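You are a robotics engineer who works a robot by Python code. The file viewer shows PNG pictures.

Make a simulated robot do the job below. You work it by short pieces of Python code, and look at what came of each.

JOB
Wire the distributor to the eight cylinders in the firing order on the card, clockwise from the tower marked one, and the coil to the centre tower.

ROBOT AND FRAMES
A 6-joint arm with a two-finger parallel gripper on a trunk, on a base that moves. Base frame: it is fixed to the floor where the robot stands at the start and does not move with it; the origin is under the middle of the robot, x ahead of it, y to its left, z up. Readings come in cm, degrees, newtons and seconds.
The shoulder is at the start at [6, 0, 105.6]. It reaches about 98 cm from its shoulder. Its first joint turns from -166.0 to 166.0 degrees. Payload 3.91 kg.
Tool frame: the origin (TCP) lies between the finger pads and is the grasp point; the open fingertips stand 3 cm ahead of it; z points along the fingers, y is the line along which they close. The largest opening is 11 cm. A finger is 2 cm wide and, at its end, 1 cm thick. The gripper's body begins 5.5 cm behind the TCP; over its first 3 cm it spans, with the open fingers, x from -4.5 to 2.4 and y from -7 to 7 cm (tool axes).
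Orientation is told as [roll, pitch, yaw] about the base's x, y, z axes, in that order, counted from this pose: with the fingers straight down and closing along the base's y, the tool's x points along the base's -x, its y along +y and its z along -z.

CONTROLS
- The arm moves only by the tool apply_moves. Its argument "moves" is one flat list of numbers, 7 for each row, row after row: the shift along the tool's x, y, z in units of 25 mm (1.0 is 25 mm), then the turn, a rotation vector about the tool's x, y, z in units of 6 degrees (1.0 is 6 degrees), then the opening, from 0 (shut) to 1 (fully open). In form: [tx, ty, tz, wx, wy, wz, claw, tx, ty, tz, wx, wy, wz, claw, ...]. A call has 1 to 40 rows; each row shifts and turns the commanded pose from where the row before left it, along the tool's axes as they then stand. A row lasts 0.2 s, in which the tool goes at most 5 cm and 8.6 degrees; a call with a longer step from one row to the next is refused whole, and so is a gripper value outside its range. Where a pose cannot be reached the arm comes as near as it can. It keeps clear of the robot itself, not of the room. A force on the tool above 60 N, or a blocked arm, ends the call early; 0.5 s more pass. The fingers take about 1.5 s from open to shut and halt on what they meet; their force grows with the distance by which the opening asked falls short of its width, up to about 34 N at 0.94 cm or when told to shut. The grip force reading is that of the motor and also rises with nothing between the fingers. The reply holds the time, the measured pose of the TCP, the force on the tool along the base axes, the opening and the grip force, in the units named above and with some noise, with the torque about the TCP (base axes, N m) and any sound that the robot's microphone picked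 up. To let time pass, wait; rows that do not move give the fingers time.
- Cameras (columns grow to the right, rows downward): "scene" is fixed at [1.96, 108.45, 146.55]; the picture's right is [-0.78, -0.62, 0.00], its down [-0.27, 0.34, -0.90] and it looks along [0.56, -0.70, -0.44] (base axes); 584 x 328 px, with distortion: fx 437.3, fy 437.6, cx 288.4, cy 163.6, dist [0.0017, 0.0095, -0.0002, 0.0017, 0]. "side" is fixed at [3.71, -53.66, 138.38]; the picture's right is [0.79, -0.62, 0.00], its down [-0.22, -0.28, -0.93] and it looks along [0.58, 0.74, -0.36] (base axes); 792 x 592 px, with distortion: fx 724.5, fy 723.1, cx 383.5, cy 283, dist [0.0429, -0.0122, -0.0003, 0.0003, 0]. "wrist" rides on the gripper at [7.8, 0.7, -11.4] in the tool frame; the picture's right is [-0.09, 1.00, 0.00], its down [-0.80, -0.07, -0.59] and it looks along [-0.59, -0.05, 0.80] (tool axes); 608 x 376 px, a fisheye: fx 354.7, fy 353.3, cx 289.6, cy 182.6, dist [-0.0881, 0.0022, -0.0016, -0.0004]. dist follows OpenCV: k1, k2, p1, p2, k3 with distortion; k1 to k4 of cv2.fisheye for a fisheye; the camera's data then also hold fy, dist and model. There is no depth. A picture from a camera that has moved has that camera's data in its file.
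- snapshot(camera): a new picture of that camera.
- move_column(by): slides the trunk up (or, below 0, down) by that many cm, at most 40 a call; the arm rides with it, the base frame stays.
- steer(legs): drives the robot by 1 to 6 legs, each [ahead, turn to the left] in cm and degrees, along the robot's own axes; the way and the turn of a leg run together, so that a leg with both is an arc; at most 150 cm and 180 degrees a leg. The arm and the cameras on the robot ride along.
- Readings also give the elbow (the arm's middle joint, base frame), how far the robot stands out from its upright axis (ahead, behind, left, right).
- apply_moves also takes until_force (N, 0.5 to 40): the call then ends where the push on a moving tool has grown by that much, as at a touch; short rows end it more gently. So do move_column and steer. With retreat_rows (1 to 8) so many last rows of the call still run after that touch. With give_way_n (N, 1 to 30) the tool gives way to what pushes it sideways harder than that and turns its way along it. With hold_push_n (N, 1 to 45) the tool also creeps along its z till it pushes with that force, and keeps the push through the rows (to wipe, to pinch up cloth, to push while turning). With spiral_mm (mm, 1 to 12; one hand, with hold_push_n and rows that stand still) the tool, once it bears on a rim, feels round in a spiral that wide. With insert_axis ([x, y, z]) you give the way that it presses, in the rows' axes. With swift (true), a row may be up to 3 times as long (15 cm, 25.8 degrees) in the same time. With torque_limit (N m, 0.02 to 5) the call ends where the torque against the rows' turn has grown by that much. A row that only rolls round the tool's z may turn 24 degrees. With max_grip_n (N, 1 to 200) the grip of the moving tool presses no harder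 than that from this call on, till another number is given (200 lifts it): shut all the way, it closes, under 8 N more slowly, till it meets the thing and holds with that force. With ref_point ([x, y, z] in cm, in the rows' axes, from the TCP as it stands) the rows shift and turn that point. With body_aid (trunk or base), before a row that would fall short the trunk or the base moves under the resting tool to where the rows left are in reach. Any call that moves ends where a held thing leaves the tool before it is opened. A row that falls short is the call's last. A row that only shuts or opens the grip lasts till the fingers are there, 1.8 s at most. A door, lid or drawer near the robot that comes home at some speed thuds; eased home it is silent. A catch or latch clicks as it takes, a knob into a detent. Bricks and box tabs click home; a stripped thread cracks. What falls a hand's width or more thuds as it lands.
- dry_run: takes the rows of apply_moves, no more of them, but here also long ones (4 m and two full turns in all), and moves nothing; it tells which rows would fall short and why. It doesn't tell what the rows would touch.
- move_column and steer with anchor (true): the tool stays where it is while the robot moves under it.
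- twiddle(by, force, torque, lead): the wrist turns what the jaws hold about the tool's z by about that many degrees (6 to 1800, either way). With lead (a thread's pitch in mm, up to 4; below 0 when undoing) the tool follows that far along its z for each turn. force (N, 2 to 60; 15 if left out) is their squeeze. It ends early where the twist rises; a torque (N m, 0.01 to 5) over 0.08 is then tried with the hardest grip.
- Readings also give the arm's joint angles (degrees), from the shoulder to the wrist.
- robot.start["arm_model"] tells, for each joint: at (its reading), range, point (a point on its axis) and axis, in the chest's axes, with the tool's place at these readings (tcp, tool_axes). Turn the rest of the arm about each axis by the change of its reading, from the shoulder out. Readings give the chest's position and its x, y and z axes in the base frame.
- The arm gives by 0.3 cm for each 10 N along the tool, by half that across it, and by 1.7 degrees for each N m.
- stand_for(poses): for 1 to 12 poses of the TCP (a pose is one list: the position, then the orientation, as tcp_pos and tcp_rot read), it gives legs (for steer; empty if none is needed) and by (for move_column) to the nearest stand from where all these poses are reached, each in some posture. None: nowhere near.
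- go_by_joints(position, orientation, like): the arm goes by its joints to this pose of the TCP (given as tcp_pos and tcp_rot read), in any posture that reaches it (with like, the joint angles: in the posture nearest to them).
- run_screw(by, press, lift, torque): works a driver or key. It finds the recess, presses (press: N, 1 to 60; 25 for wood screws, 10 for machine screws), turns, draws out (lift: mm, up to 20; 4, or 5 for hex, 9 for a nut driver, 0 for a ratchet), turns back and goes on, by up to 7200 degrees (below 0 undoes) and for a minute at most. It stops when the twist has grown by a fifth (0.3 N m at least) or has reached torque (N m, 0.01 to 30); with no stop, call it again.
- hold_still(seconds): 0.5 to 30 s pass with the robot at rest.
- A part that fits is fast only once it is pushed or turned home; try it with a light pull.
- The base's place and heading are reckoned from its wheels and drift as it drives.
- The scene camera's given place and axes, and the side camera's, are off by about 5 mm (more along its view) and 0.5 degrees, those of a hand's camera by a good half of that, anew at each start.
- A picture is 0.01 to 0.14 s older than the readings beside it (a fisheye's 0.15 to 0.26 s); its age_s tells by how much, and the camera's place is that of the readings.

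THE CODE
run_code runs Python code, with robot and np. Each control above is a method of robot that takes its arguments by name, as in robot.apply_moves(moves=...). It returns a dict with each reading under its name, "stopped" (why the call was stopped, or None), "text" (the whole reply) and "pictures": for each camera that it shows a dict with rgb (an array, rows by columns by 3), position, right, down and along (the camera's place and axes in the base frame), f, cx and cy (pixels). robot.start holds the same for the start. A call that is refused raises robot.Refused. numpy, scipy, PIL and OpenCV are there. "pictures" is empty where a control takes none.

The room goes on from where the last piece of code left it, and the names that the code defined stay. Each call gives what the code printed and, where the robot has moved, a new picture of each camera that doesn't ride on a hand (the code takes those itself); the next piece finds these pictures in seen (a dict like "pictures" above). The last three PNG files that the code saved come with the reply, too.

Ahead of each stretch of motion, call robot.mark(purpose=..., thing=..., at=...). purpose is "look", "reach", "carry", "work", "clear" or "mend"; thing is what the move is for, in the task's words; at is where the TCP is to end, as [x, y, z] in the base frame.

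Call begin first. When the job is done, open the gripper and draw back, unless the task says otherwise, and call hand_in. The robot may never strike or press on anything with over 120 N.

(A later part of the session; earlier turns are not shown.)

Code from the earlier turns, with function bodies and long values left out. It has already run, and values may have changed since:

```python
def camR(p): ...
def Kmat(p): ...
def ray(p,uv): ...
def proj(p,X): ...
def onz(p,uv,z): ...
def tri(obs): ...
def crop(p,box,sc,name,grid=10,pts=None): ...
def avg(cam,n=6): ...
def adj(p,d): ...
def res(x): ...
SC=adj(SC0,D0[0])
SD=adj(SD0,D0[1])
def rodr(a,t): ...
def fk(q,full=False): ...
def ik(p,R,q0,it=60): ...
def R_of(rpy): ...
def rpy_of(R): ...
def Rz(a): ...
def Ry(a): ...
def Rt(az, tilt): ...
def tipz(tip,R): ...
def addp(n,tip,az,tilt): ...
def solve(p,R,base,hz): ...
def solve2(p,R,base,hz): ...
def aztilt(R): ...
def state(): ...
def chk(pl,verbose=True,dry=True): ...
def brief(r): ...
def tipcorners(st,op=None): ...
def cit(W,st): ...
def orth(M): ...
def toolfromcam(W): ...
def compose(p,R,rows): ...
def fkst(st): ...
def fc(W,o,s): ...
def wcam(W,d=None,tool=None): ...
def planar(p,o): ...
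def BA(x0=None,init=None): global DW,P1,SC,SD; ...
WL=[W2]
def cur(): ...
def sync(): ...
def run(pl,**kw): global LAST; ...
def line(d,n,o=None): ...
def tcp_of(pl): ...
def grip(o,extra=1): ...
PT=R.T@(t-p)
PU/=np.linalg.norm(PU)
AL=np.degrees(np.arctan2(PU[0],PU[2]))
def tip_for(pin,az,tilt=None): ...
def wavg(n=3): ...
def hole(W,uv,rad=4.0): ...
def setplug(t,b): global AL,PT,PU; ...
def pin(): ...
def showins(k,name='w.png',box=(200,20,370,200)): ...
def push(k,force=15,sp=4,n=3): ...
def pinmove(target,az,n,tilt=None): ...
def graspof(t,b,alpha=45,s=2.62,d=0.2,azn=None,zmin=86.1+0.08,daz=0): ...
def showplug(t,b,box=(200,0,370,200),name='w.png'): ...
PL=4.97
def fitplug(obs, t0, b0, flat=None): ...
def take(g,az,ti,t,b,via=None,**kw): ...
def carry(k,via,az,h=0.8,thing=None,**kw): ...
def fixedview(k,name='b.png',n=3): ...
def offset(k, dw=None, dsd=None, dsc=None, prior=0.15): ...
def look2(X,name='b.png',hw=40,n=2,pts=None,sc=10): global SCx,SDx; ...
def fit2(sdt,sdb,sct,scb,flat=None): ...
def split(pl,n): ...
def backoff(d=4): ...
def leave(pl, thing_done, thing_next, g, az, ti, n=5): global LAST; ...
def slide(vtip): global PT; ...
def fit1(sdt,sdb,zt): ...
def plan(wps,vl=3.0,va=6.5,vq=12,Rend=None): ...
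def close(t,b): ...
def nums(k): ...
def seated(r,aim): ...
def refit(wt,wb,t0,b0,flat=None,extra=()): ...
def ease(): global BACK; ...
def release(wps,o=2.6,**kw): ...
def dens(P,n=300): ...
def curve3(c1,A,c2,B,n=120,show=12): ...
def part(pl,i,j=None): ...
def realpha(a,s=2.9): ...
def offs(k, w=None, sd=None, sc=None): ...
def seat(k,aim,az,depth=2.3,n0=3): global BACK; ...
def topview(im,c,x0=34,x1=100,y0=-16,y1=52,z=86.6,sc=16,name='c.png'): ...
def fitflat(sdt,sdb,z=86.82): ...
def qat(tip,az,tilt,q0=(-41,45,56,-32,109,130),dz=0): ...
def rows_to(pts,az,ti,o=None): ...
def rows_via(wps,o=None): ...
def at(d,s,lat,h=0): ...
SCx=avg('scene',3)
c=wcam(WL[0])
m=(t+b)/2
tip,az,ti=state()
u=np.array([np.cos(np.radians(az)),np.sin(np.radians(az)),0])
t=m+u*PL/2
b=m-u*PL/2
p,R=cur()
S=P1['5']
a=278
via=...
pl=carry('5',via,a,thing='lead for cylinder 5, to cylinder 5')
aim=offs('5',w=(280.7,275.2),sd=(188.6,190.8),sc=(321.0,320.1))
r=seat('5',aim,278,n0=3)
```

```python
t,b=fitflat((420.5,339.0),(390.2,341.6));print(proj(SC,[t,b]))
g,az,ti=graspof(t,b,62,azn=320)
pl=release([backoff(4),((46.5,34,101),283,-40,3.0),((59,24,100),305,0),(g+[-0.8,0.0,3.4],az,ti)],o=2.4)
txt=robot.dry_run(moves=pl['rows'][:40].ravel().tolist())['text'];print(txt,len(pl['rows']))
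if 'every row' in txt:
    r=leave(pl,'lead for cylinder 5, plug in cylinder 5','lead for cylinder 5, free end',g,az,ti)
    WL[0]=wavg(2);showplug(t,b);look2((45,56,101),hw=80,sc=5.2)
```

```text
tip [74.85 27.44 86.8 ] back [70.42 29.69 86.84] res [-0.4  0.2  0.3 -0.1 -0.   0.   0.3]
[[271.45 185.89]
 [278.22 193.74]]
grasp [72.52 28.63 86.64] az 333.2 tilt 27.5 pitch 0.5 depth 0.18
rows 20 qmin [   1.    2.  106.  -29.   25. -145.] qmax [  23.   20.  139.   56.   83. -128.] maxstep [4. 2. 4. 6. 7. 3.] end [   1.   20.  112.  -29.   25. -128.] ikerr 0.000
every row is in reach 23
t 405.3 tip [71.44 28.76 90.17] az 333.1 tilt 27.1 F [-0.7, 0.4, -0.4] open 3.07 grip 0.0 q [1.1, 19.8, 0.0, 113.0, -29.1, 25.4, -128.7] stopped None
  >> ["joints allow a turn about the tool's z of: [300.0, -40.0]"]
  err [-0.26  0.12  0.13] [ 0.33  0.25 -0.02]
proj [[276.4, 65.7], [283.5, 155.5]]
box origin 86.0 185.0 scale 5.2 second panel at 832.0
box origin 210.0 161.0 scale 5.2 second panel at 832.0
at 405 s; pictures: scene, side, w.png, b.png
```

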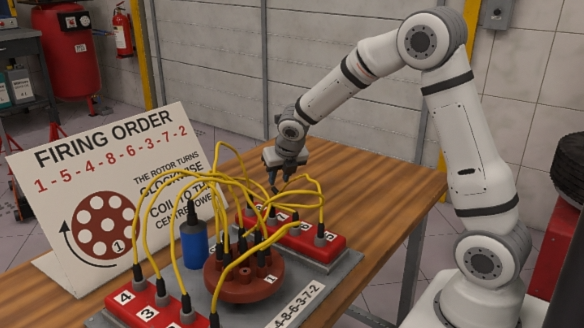

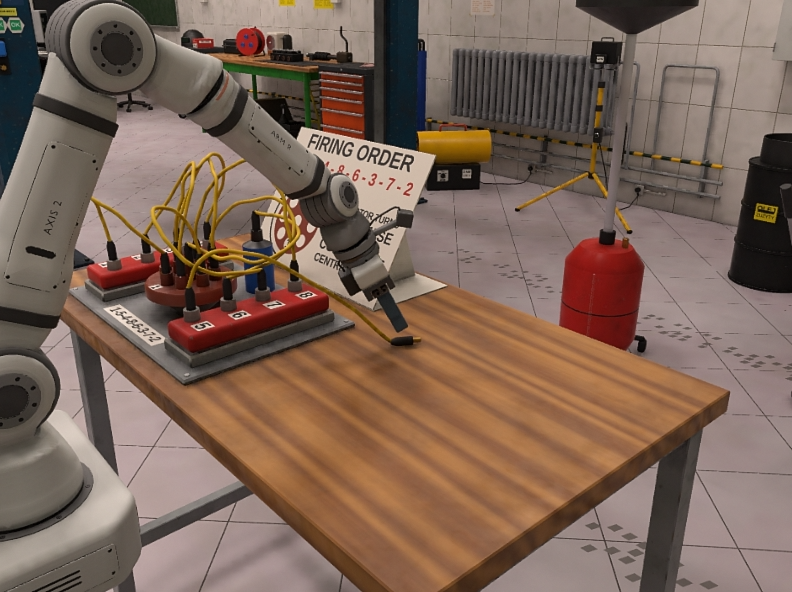

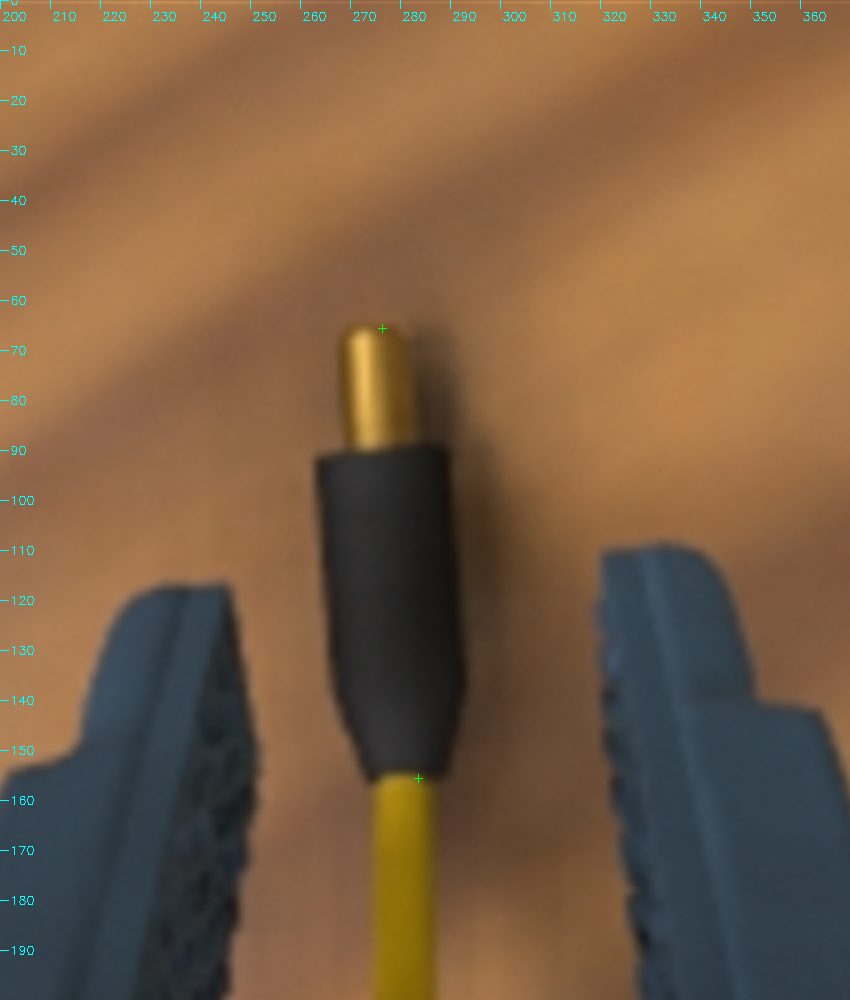

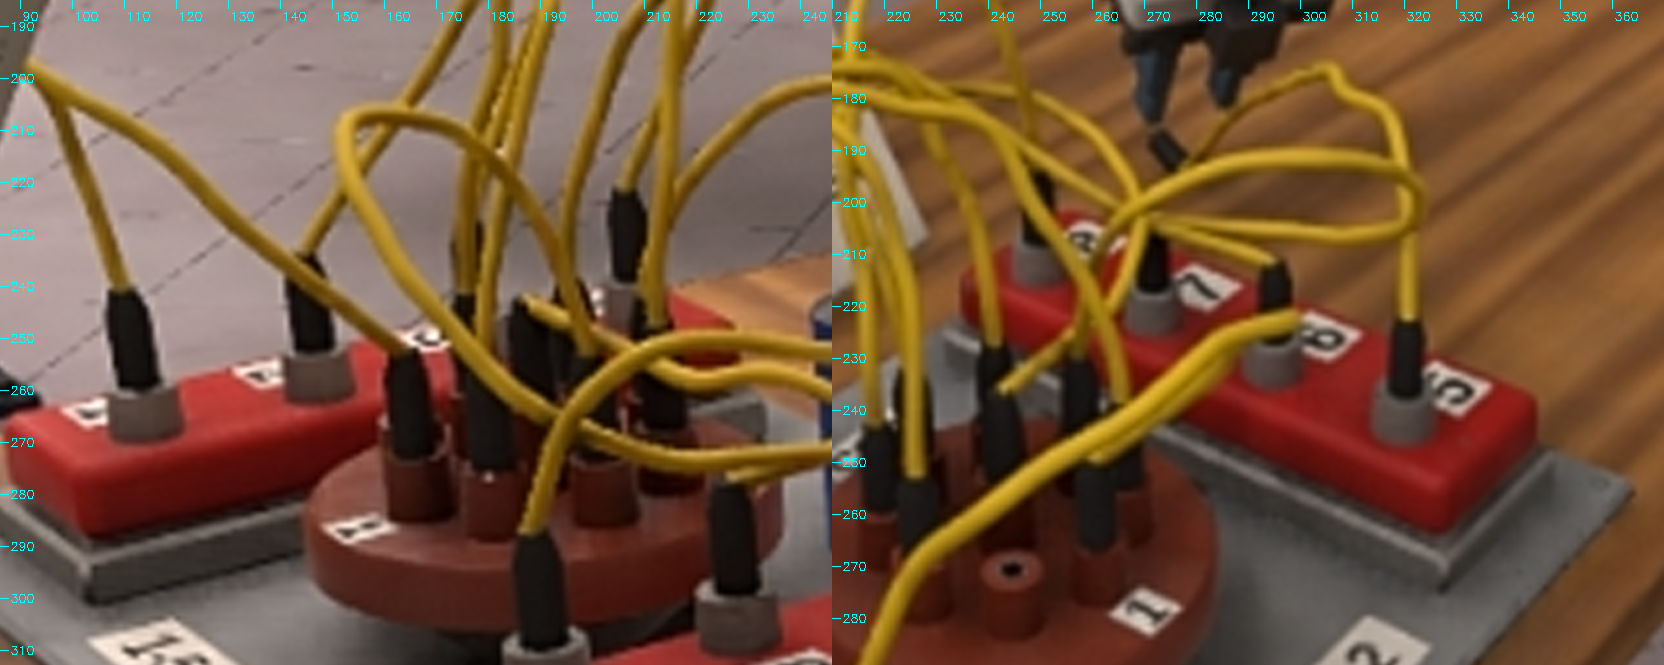

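```python
t,b=refit((274.9,65),(280.7,155),t,b,flat=0.1)
assert abs(t[2]-86.8)<0.3
g,az,ti=graspof(t,b,62,azn=320)
print(take(g,az,ti,t,b,until_force=4))
ok=close(t,b);print(ok)
WL[0]=wavg(2);p,R=cur();showplug(p+R@PT,p+R@(PT-PL*PU))
G7=curve3(SD,[(199,253),(196,240),(191,226),(182,215),(170,208),(158,207),(153,212),(157,224),(166,239),(177,254),(190,264),(205,271),(222,274),(245,272),(260,269)],SC,[(257.5,230),(259,218),(262,207),(270,199),(282,194),(296,191.5),(310,192),(319,194),(323,199),(320,205),(310,206),(296,205),(284,204),(272,203)],show=14)
print(tri([(SD,(68,181)),(SC,(299,222))]),tri([(SD,(97,203)),(SC,(283,232))]),tri([(SD,(120,218)),(SC,(274,241))]))
B_=P1['B'];a=164
via=[((69,27,93),322,24),((55,25,101),280,14),((40,35,104),225,12),((35,49,104),185,-8),((36,61,100.3),165,-50),(tip_for(B_+[-3.2,0.6,1.2],a),a,-AL)]
pl=carry('B',via,a,thing='lead from cylinder 5, to the second tower')
if len(pl['rows'])>40: print(robot.dry_run(moves=pl['rows'][:40].ravel().tolist())['text'])
```

```text
tip [74.93 27.49 86.81] back [70.52 29.8  86.83] off [-0.05 -0.03 -0.01] res [ 0.   0.1  0.  -0.1 -0.3  0.1  0.3 -0.3 -0.  -0.2 -0.1 -0.1 -0.   0.4]
grasp [72.61 28.71 86.65] az 332.3 tilt 27.8 pitch 0.2 depth 0.17
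t 407.2 tip [72.69 28.49 86.59] az 332.7 tilt 27.9 F [0.4, 0.4, -0.2] open 3.07 grip 0.1 q [1.2, 24.4, 0.0, 112.7, -35.7, 21.4, -121.1] stopped None
  >> ["joints allow a turn about the tool's z of: [290.0, -50.0]"]
  err [ 0.07 -0.24 -0.06] [ 0.12 -0.21  0.34]
(array([ 2.26, -0.15,  3.95]), array([-2.12, -0.18,  1.61]))
t 408.1 tip [72.71 28.5  86.56] az 332.7 tilt 27.9 F [0.0, -0.8, 0.7] open 1.35 grip 34.0 q [1.2, 24.5, 0.0, 112.7, -35.7, 21.4, -121.1] stopped None
  >> ['mean force: [-0.15, -0.15, 0.46]', "joints allow a turn about the tool's z of: [290.0, -50.0]"]
alpha 61.87954841832529
[2.26 0.02 3.92] [-2.12  0.02  1.58]
True
proj [[280.6, 77.8], [289.4, 189.1]]
len 38.8 maxgap 0.12
[[51.4, 58.1, 98.3], [51.0, 58.0, 101.3], [50.1, 57.9, 104.1], [48.2, 57.5, 106.4], [45.8, 56.2, 107.7], [43.4, 54.5, 108.2], [42.5, 51.9, 107.1], [42.6, 49.5, 105.3], [43.5, 48.0, 102.9], [45.2, 46.7, 100.8], [47.7, 45.9, 99.4], [50.5, 45.9, 98.4], [53.4, 46.4, 97.8], [56.3, 47.1, 97.4]]
(array([ 34.76,  66.78, 111.56]), [array([ 0., -0.]), array([0., 0.])]) (array([ 38.43,  65.92, 107.65]), [array([ 0.4, -0.5]), array([0.3, 0.5])]) (array([ 41.24,  65.12, 104.55]), [array([-0.9,  1.1]), array([-0.8, -1.2])])
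rows 40 qmin [ -82.  -25.  111.  -73.   21. -125.] qmax [  5.  24. 135.   0.  80. 136.] maxstep [ 6.  6.  2.  7.  6. 12.] end [-69.  14. 126. -73.  67. 135.] ikerr 0.000
every row is in reach
every row is in reach
at 408 s; pictures: scene, side, w.png
```

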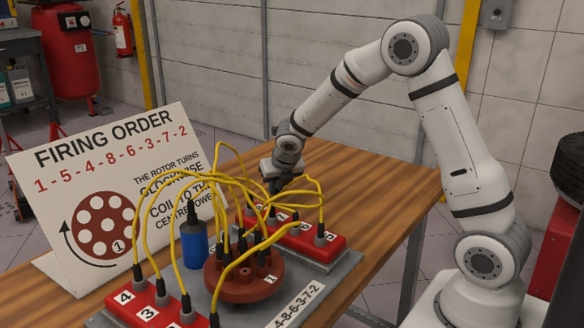

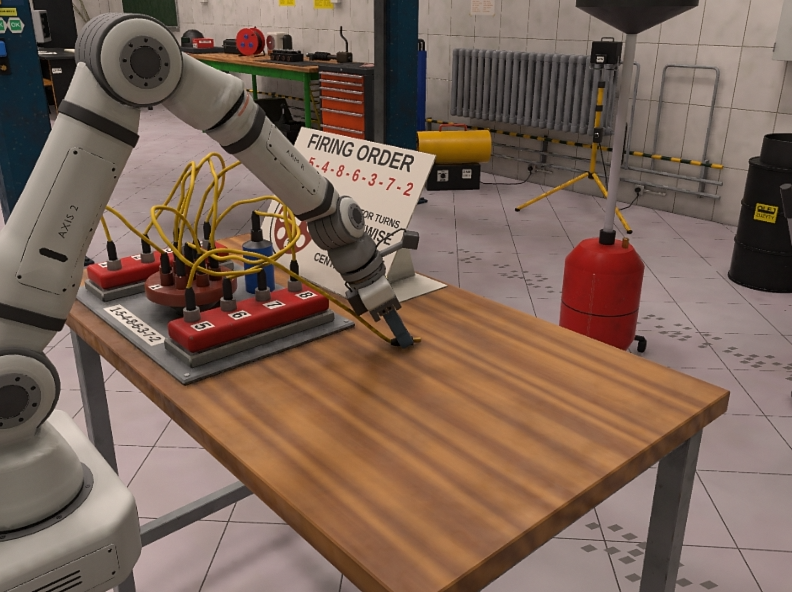

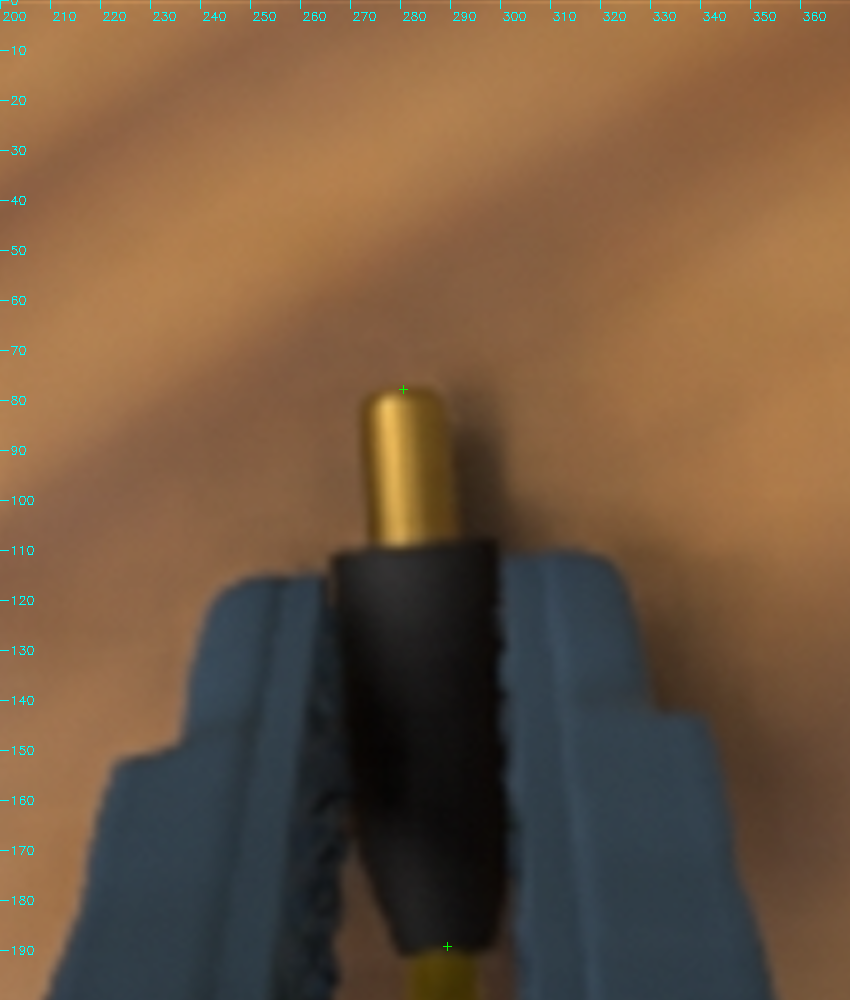

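```python
a=160
via=[((69,27,93),322,24),((55,25,101),280,14),((40,35,104),225,12),((35.5,49,104),185,-8),((36,61.5,100.3),163,-50),(tip_for(B_+[-3.2,1.0,1.2],a),a,-AL)]
pl=carry('B',via,a,thing='lead from cylinder 5, to the second tower',va=7,vq=13,vl=3.2)
if len(pl['rows'])<=40 and 'every row' in robot.dry_run(moves=pl['rows'].ravel().tolist())['text']:
    run(pl);WL[0]=wavg(2);showins('B');fixedview('B');nums('B')
```

```text
rows 37 qmin [ -82.  -25.  111.  -70.   21. -125.] qmax [  5.  24. 135.   0.  80. 136.] maxstep [ 7.  7.  3.  7.  6. 13.] end [-69.  15. 124. -70.  70. 135.] ikerr 0.000
every row is in reach
t 415.8 tip [48.71 65.47 97.79] az 159.8 tilt -61.7 F [0.6, 0.2, -0.1] open 1.35 grip 33.9 q [-68.7, 16.2, 0.0, 122.9, -70.3, 69.4, 135.5] stopped None
  >> ["joints allow a turn about the tool's z of: [30.0, -300.0]"]
  err [ 0.45  0.21 -0.24] [-0.09  0.21 -0.24]
pin-socket [0.44 0.19 0.55]
[[166.42, 261.7], [164.8, 265.44]]
[[241.99, 267.71], [244.59, 270.6]]
wrist pin, hole [[280.8, 77.8], [271.7, 65.3]]
at 416 s; pictures: scene, side, w.png, b.png
```

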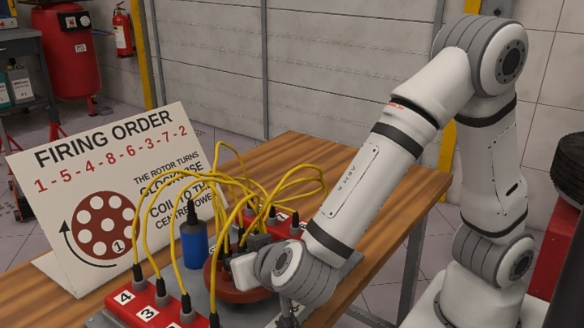

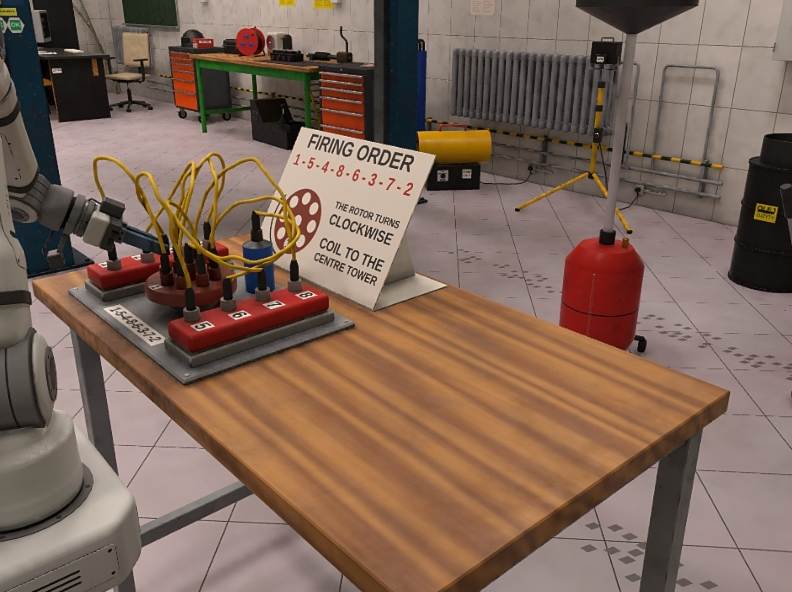

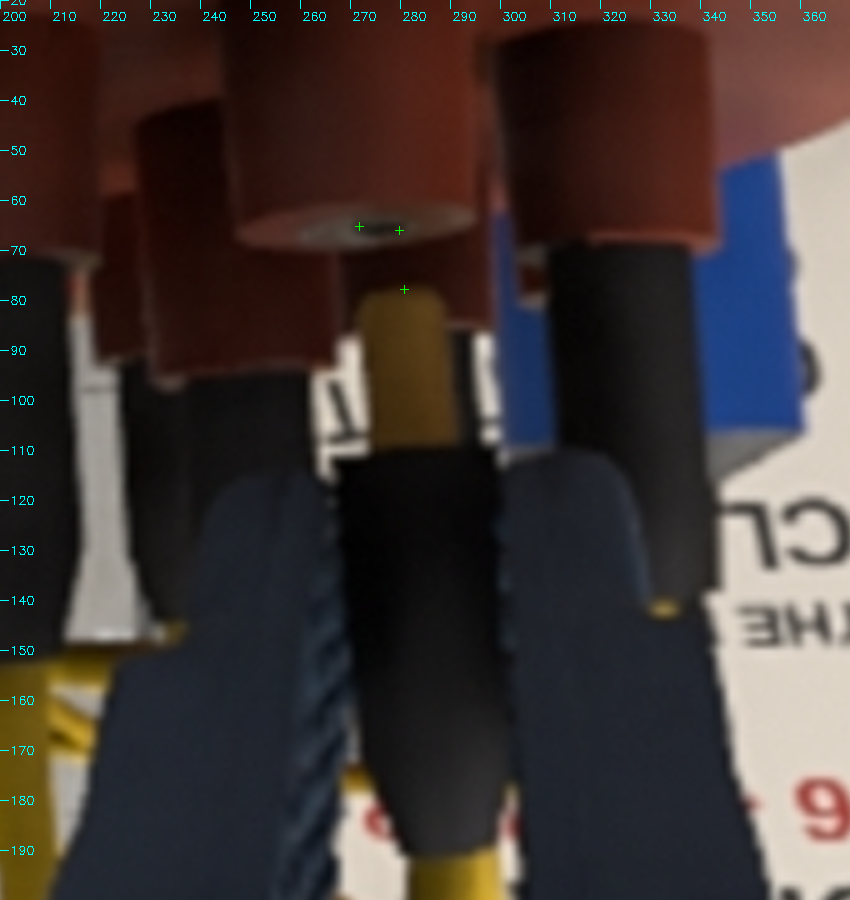

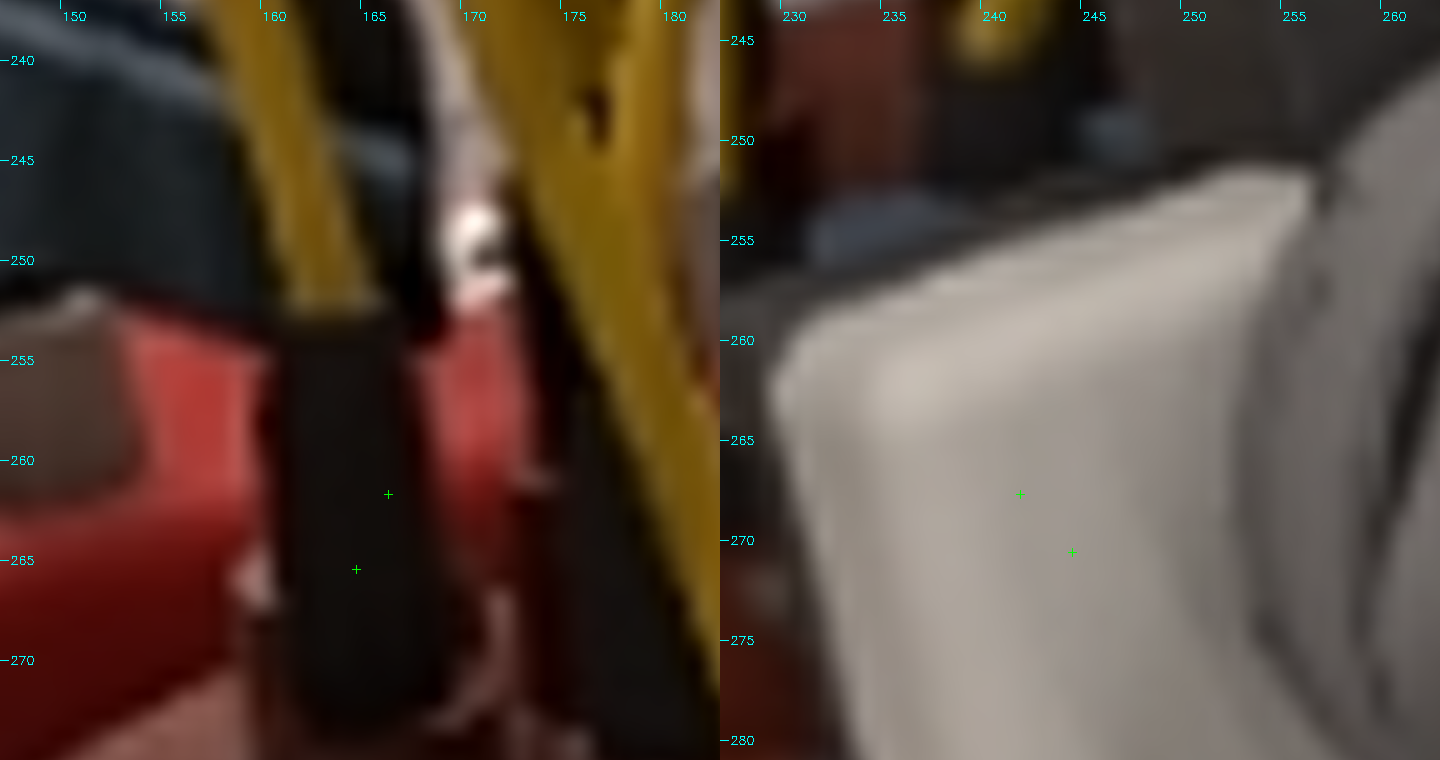

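```python
aim=offs('B',w=(280.4,271.4),sd=(166.1,164.8))
r=seat('B',aim,160,n0=3);print(seated(r,aim))
look2((45,60,103),hw=80,sc=5.2);WL[0]=wavg(1);crop(WL[0],(150,20,450,240),4,'w.png',20);
```

```text
d [np.float64(-0.04546744927023383), np.float64(-0.31940867417063146), None]
delta [-0.05  0.02] true offset [0.39 0.21]
t 416.9 tip [48.21 65.36 97.57] az 159.8 tilt -62.1 F [-0.5, 0.2, -0.1] open 1.35 grip 33.9 q [-69.2, 16.2, 0.0, 123.7, -70.6, 69.5, 136.9] stopped None
  >> ["joints allow a turn about the tool's z of: [30.0, -310.0]"]
  err [-0.1   0.11  0.07] [ 0.14 -0.33 -0.21]
  off [-0.08  0.11  0.33]
t 418.6 tip [48.32 65.37 95.82] az 160.3 tilt -63.0 F [-1.2, 2.2, 25.6] open 1.35 grip 33.8 q [-69.4, 18.5, 0.0, 124.8, -72.7, 68.9, 140.5] stopped None
  >> ["joints allow a turn about the tool's z of: [30.0, -310.0]", 'heard: snap']
  err [-0.02  0.1   0.82] [-0.12 -1.2   0.27]
pin-socket [ 0.06  0.1  -1.43]
True
box origin 74.0 167.0 scale 5.2 second panel at 832.0
box origin 196.0 162.0 scale 5.2 second panel at 832.0
at 419 s; pictures: scene, side, b.png, w.png
```

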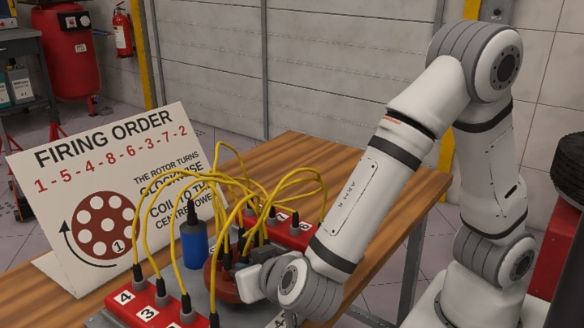

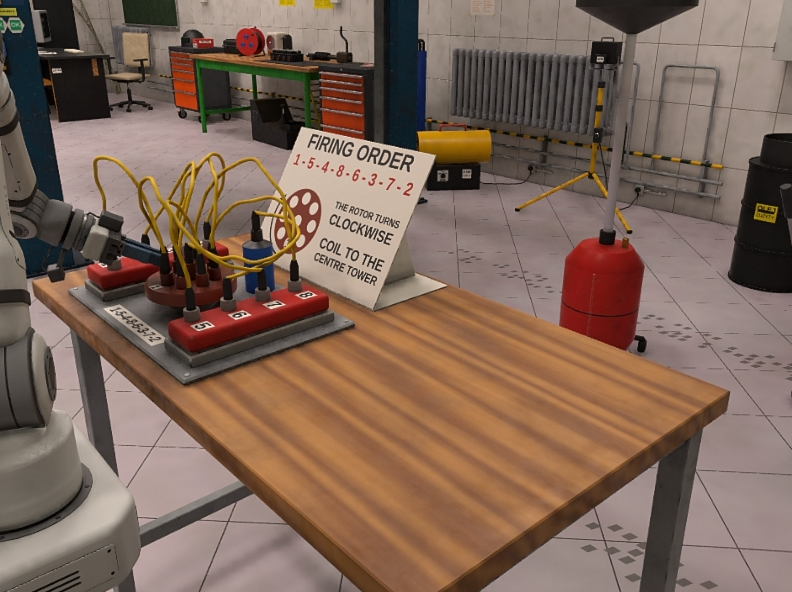

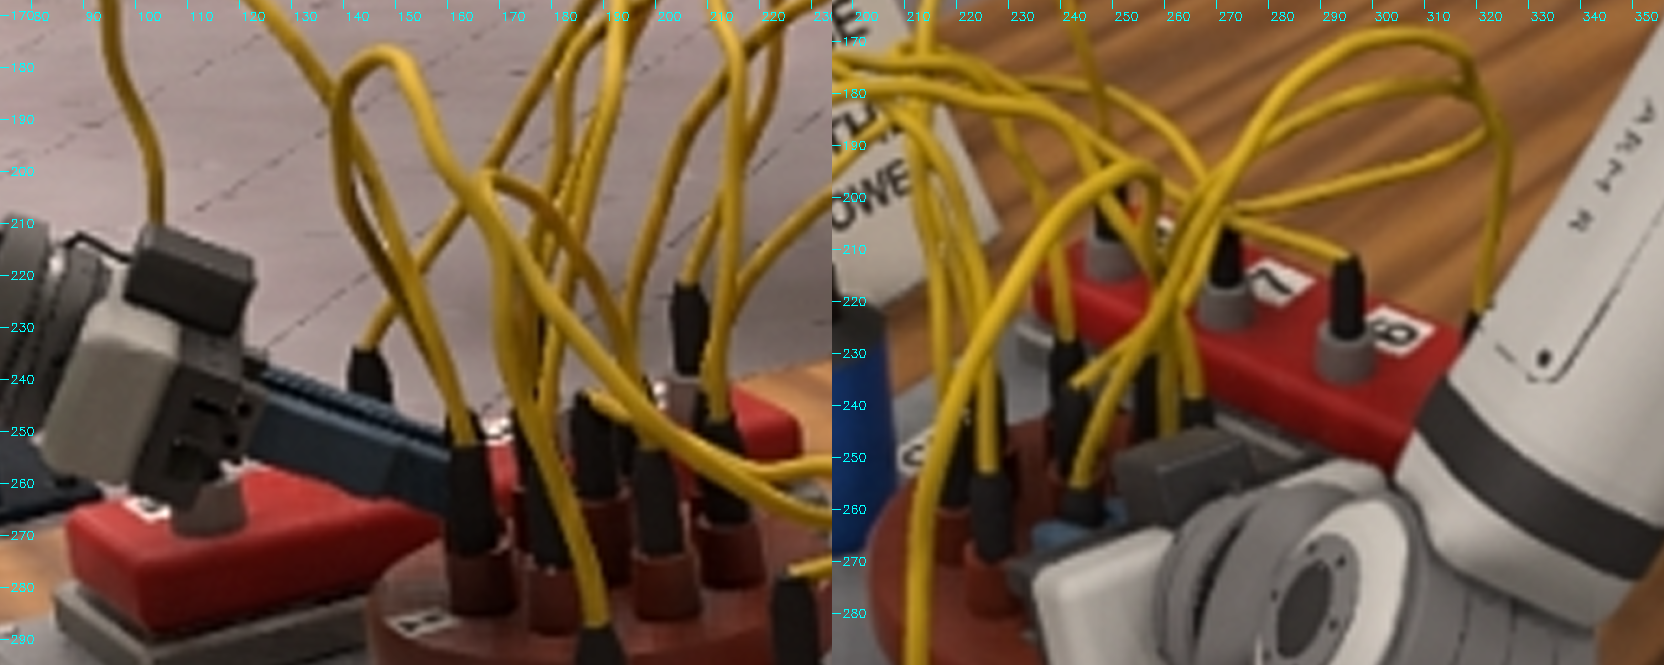

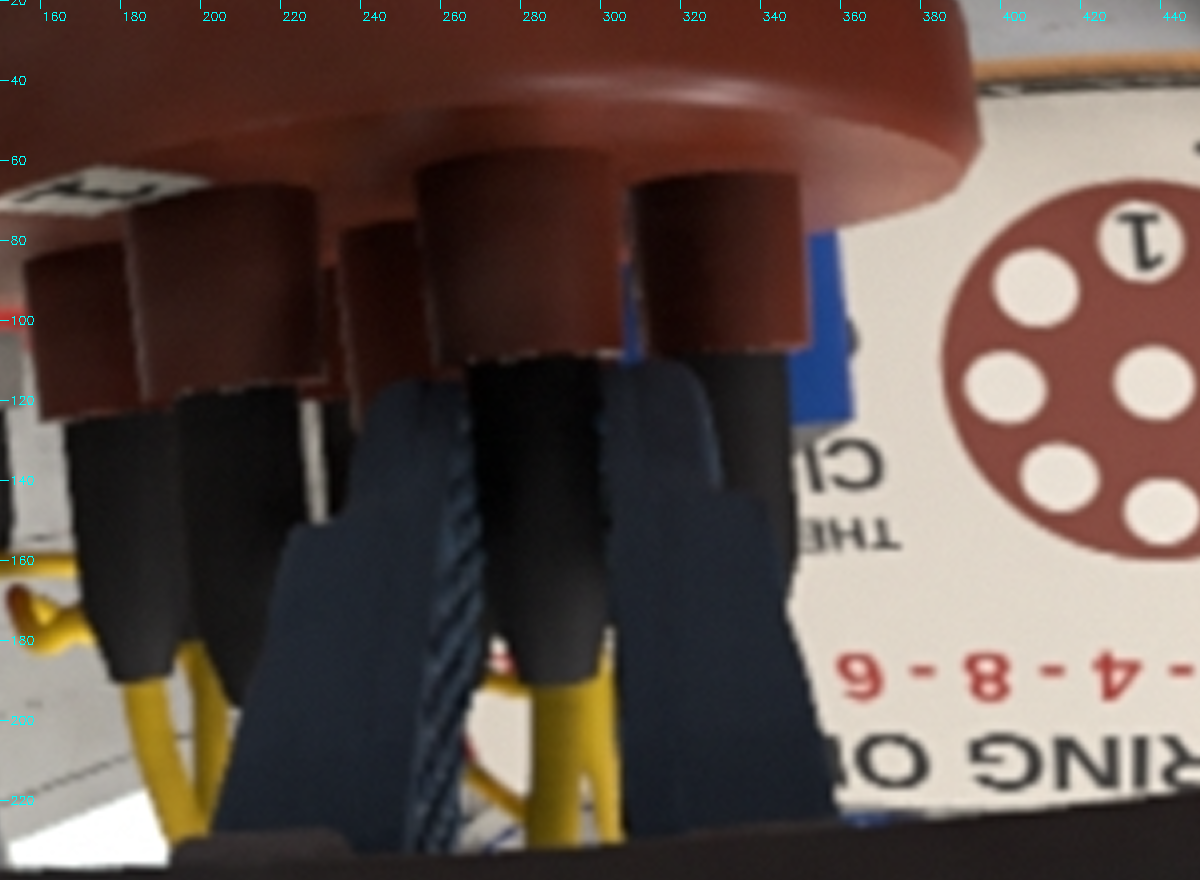

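```python
pl=release([backoff(4),((37.5,68,101),162,-60,2.6),((27.5,66.5,106),166,-52,8.0)],o=2.15)
txt=robot.dry_run(moves=pl['rows'].ravel().tolist())['text'];print(txt)
if 'every row' in txt:
    robot.mark(purpose='clear',thing='lead for cylinder 5, plug in the second tower',at=pl['poses'][-1][0].tolist())
    r=run(pl)
    SDx=avg('side',4);SCx=avg('scene',4);WL[0]=wavg(3)
    crop(SDx,(60,140,340,350),5.5,'a.png',20);crop(SCx,(100,130,360,328),5.5,'b.png',20);crop(WL[0],(60,0,560,260),3,'w.png',50)
```

```text
rows 10 qmin [-96.   1. 121. -73.  69. 128.] qmax [-69.  18. 125. -47.  85. 140.] maxstep [4. 3. 1. 3. 2. 2.] end [-96.   1. 121. -47.  85. 128.] ikerr 0.000
every row is in reach
t 421.8 tip [ 27.62  66.34 105.98] az 166.2 tilt -52.1 F [0.1, -1.1, -0.2] open 8.03 grip 0.0 q [-96.7, 1.4, 0.0, 120.9, -47.0, 85.7, 127.8] stopped None
  >> ["joints allow a turn about the tool's z of: [40.0, -300.0]"]
  err [ 0.12 -0.15 -0.02] [-0.56  0.05  0.21]
at 422 s; pictures: scene, side, a.png, b.png, w.png
```

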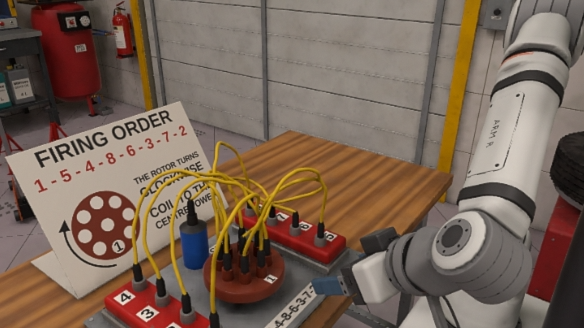

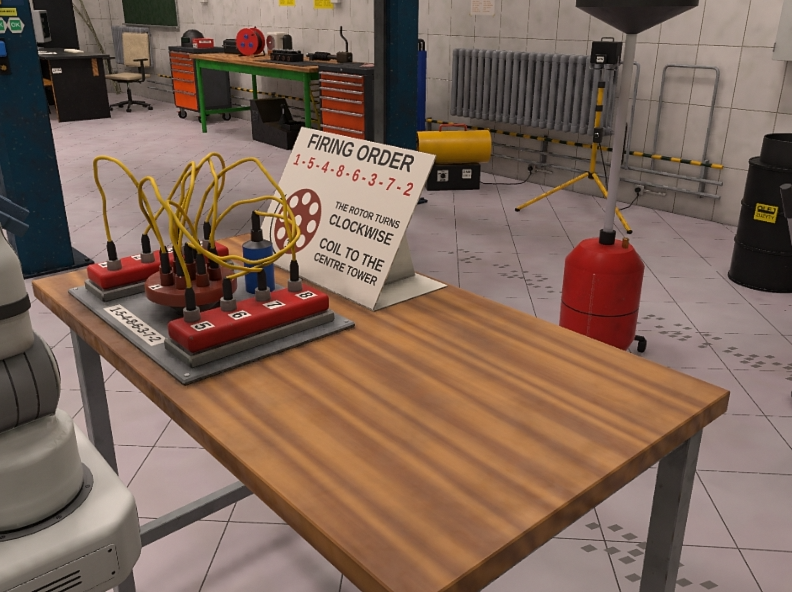

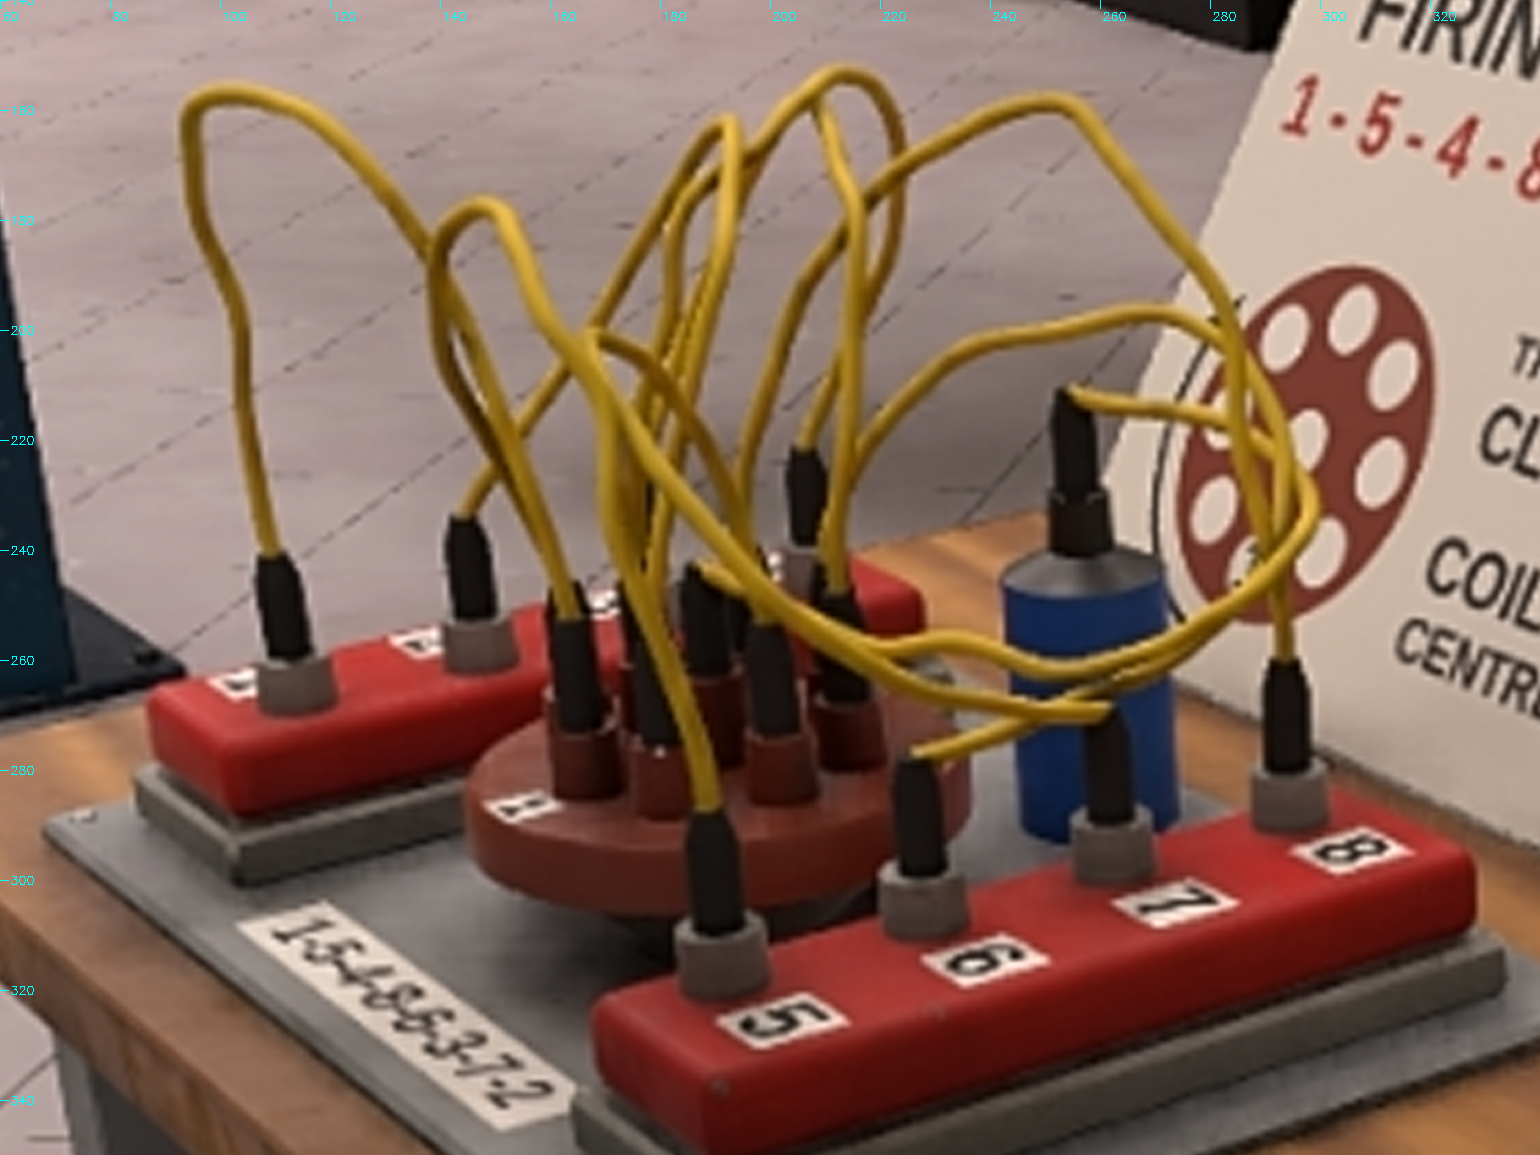

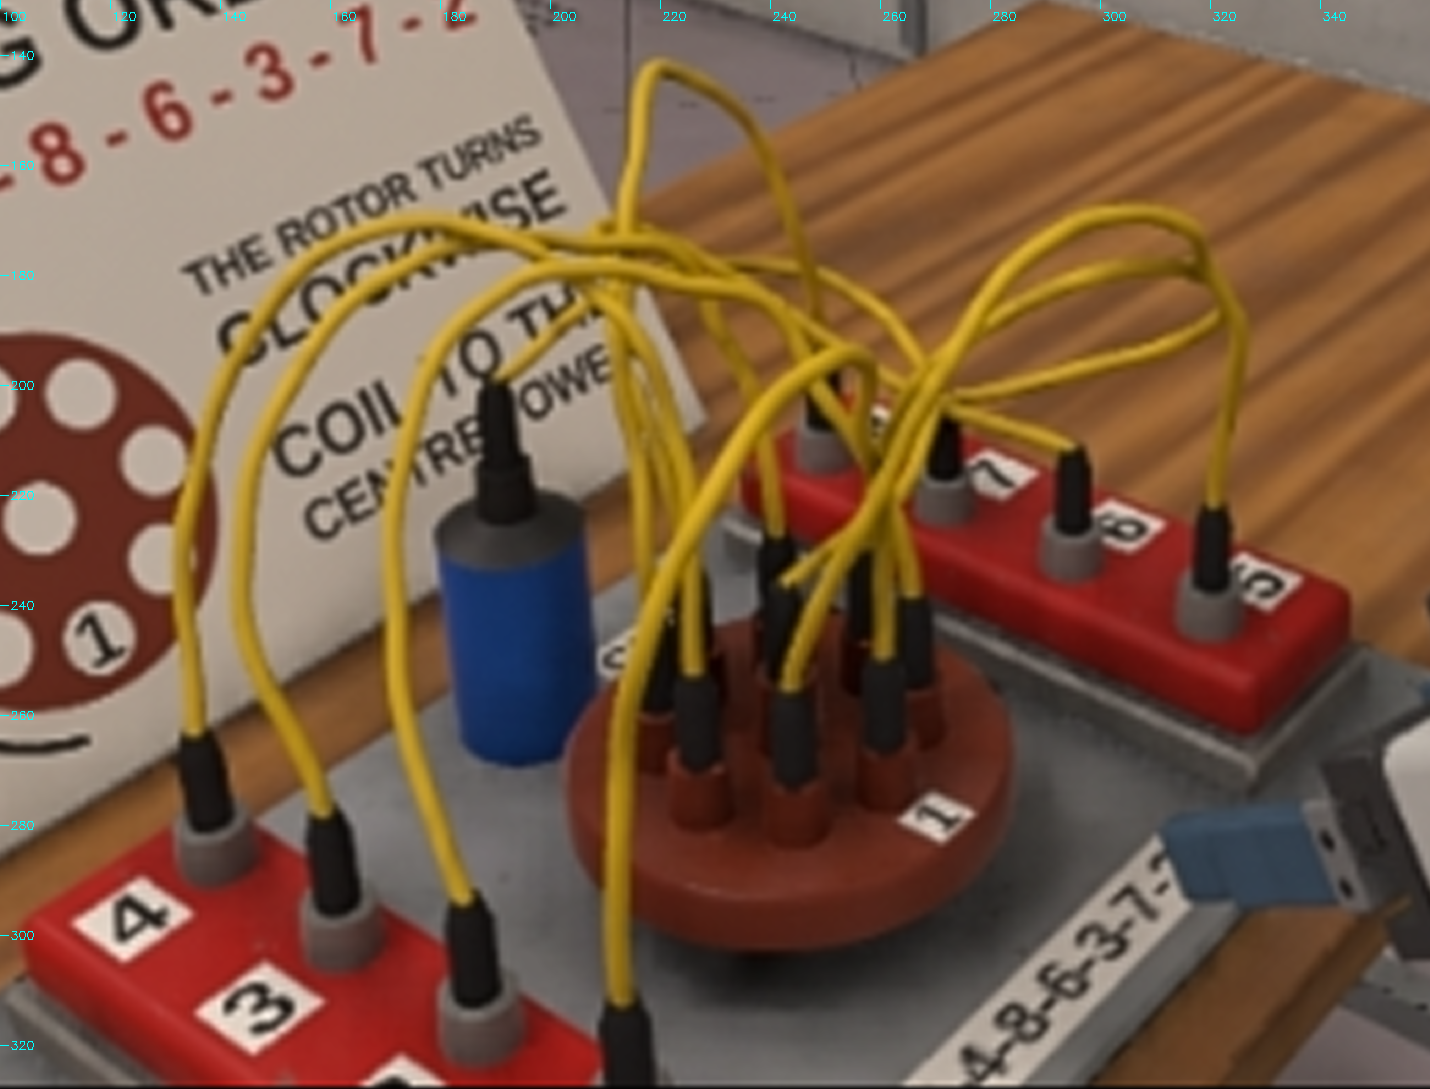

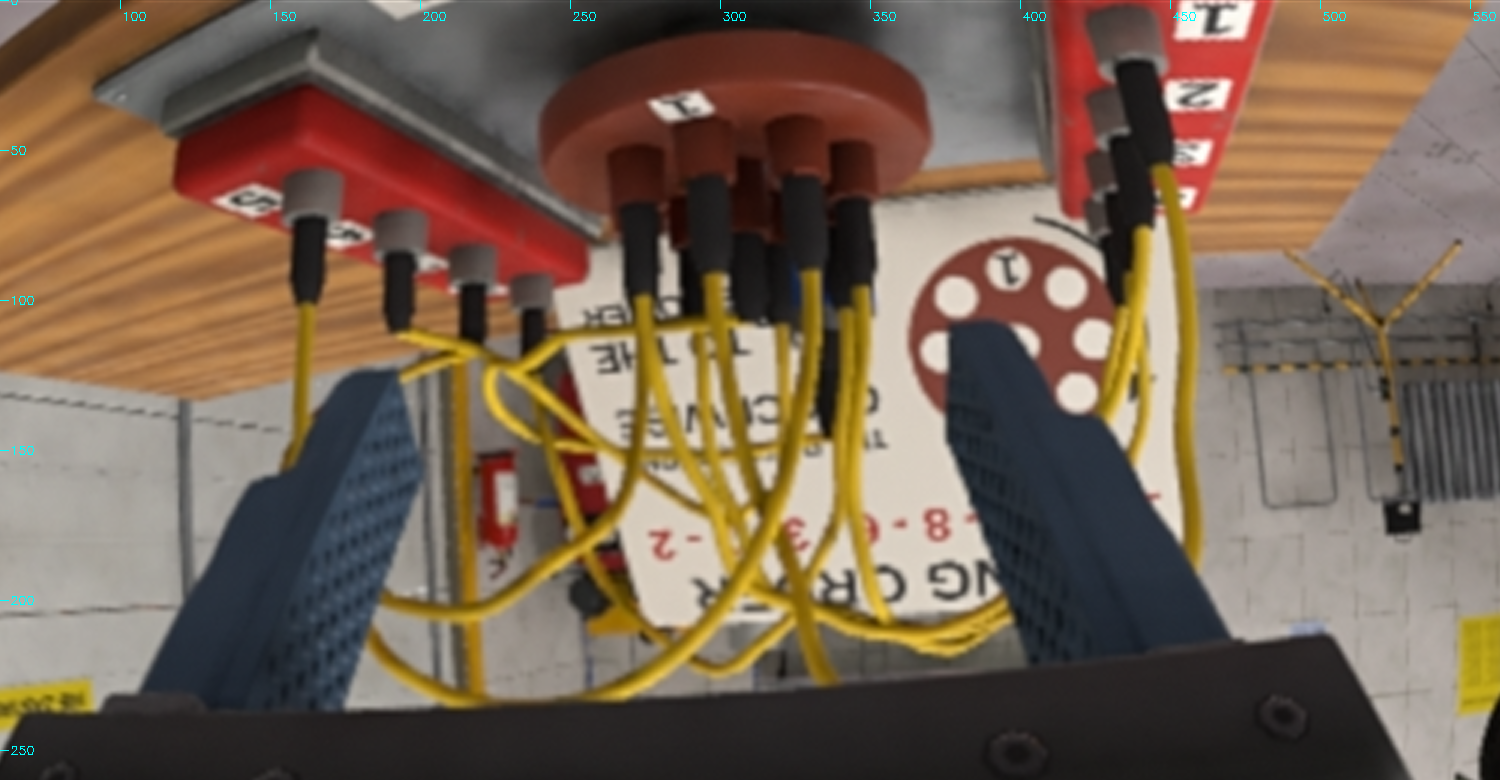

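```python
tops=np.array([P1[k]+[0,0,3.57] for k in P1]);print(list(P1))
crop(SDx,(100,200,310,325),7.5,'a.png',20,pts=proj(SD,tops));crop(SCx,(120,185,335,328),7.3,'b.png',20,pts=proj(SC,tops))
c=wcam(WL[0]);crop(WL[0],(140,0,470,160),4.8,'w.png',50,pts=proj(c,tops))
cen=P1['Z'];print({k:round(np.degrees(np.arctan2(*(P1[k]-cen)[1::-1]))) for k in 'ABCDEFGH'})
```

```text
['1', '2', '3', '4', '5', '6', '7', '8', 'A', 'B', 'C', 'D', 'E', 'F', 'G', 'H', 'X1f_b', 'X1f_t', 'X1n_b', 'X1n_t', 'X2f_b', 'X2f_t', 'X2n_b', 'X2n_t', 'X3f_b', 'X3f_t', 'X3n_b', 'X3n_t', 'X4f_b', 'X4n_b', 'X4n_t', 'X5f_b', 'X5f_t', 'X5n_b', 'X5n_t', 'Y1l_b', 'Y1l_t', 'Y1r_b', 'Y1r_t', 'Y2l_b', 'Y2l_t', 'Y2r_b', 'Y2r_t', 'Y3l_b', 'Y3l_t', 'Y3r_b', 'Y4l_b', 'Y4l_t', 'Y4r_b', 'Z', 'back6', 'boltFR', 'boltNR', 'cardBR', 'cardFR', 'cardTL', 'cardTR', 'coil', 'lab1', 'pin6', 'plateNR', 'tabFarR']
{'A': -177, 'B': 138, 'C': 93, 'D': 47, 'E': 3, 'F': -42, 'G': -86, 'H': -132}
at 422 s; pictures: a.png, b.png, w.png
```

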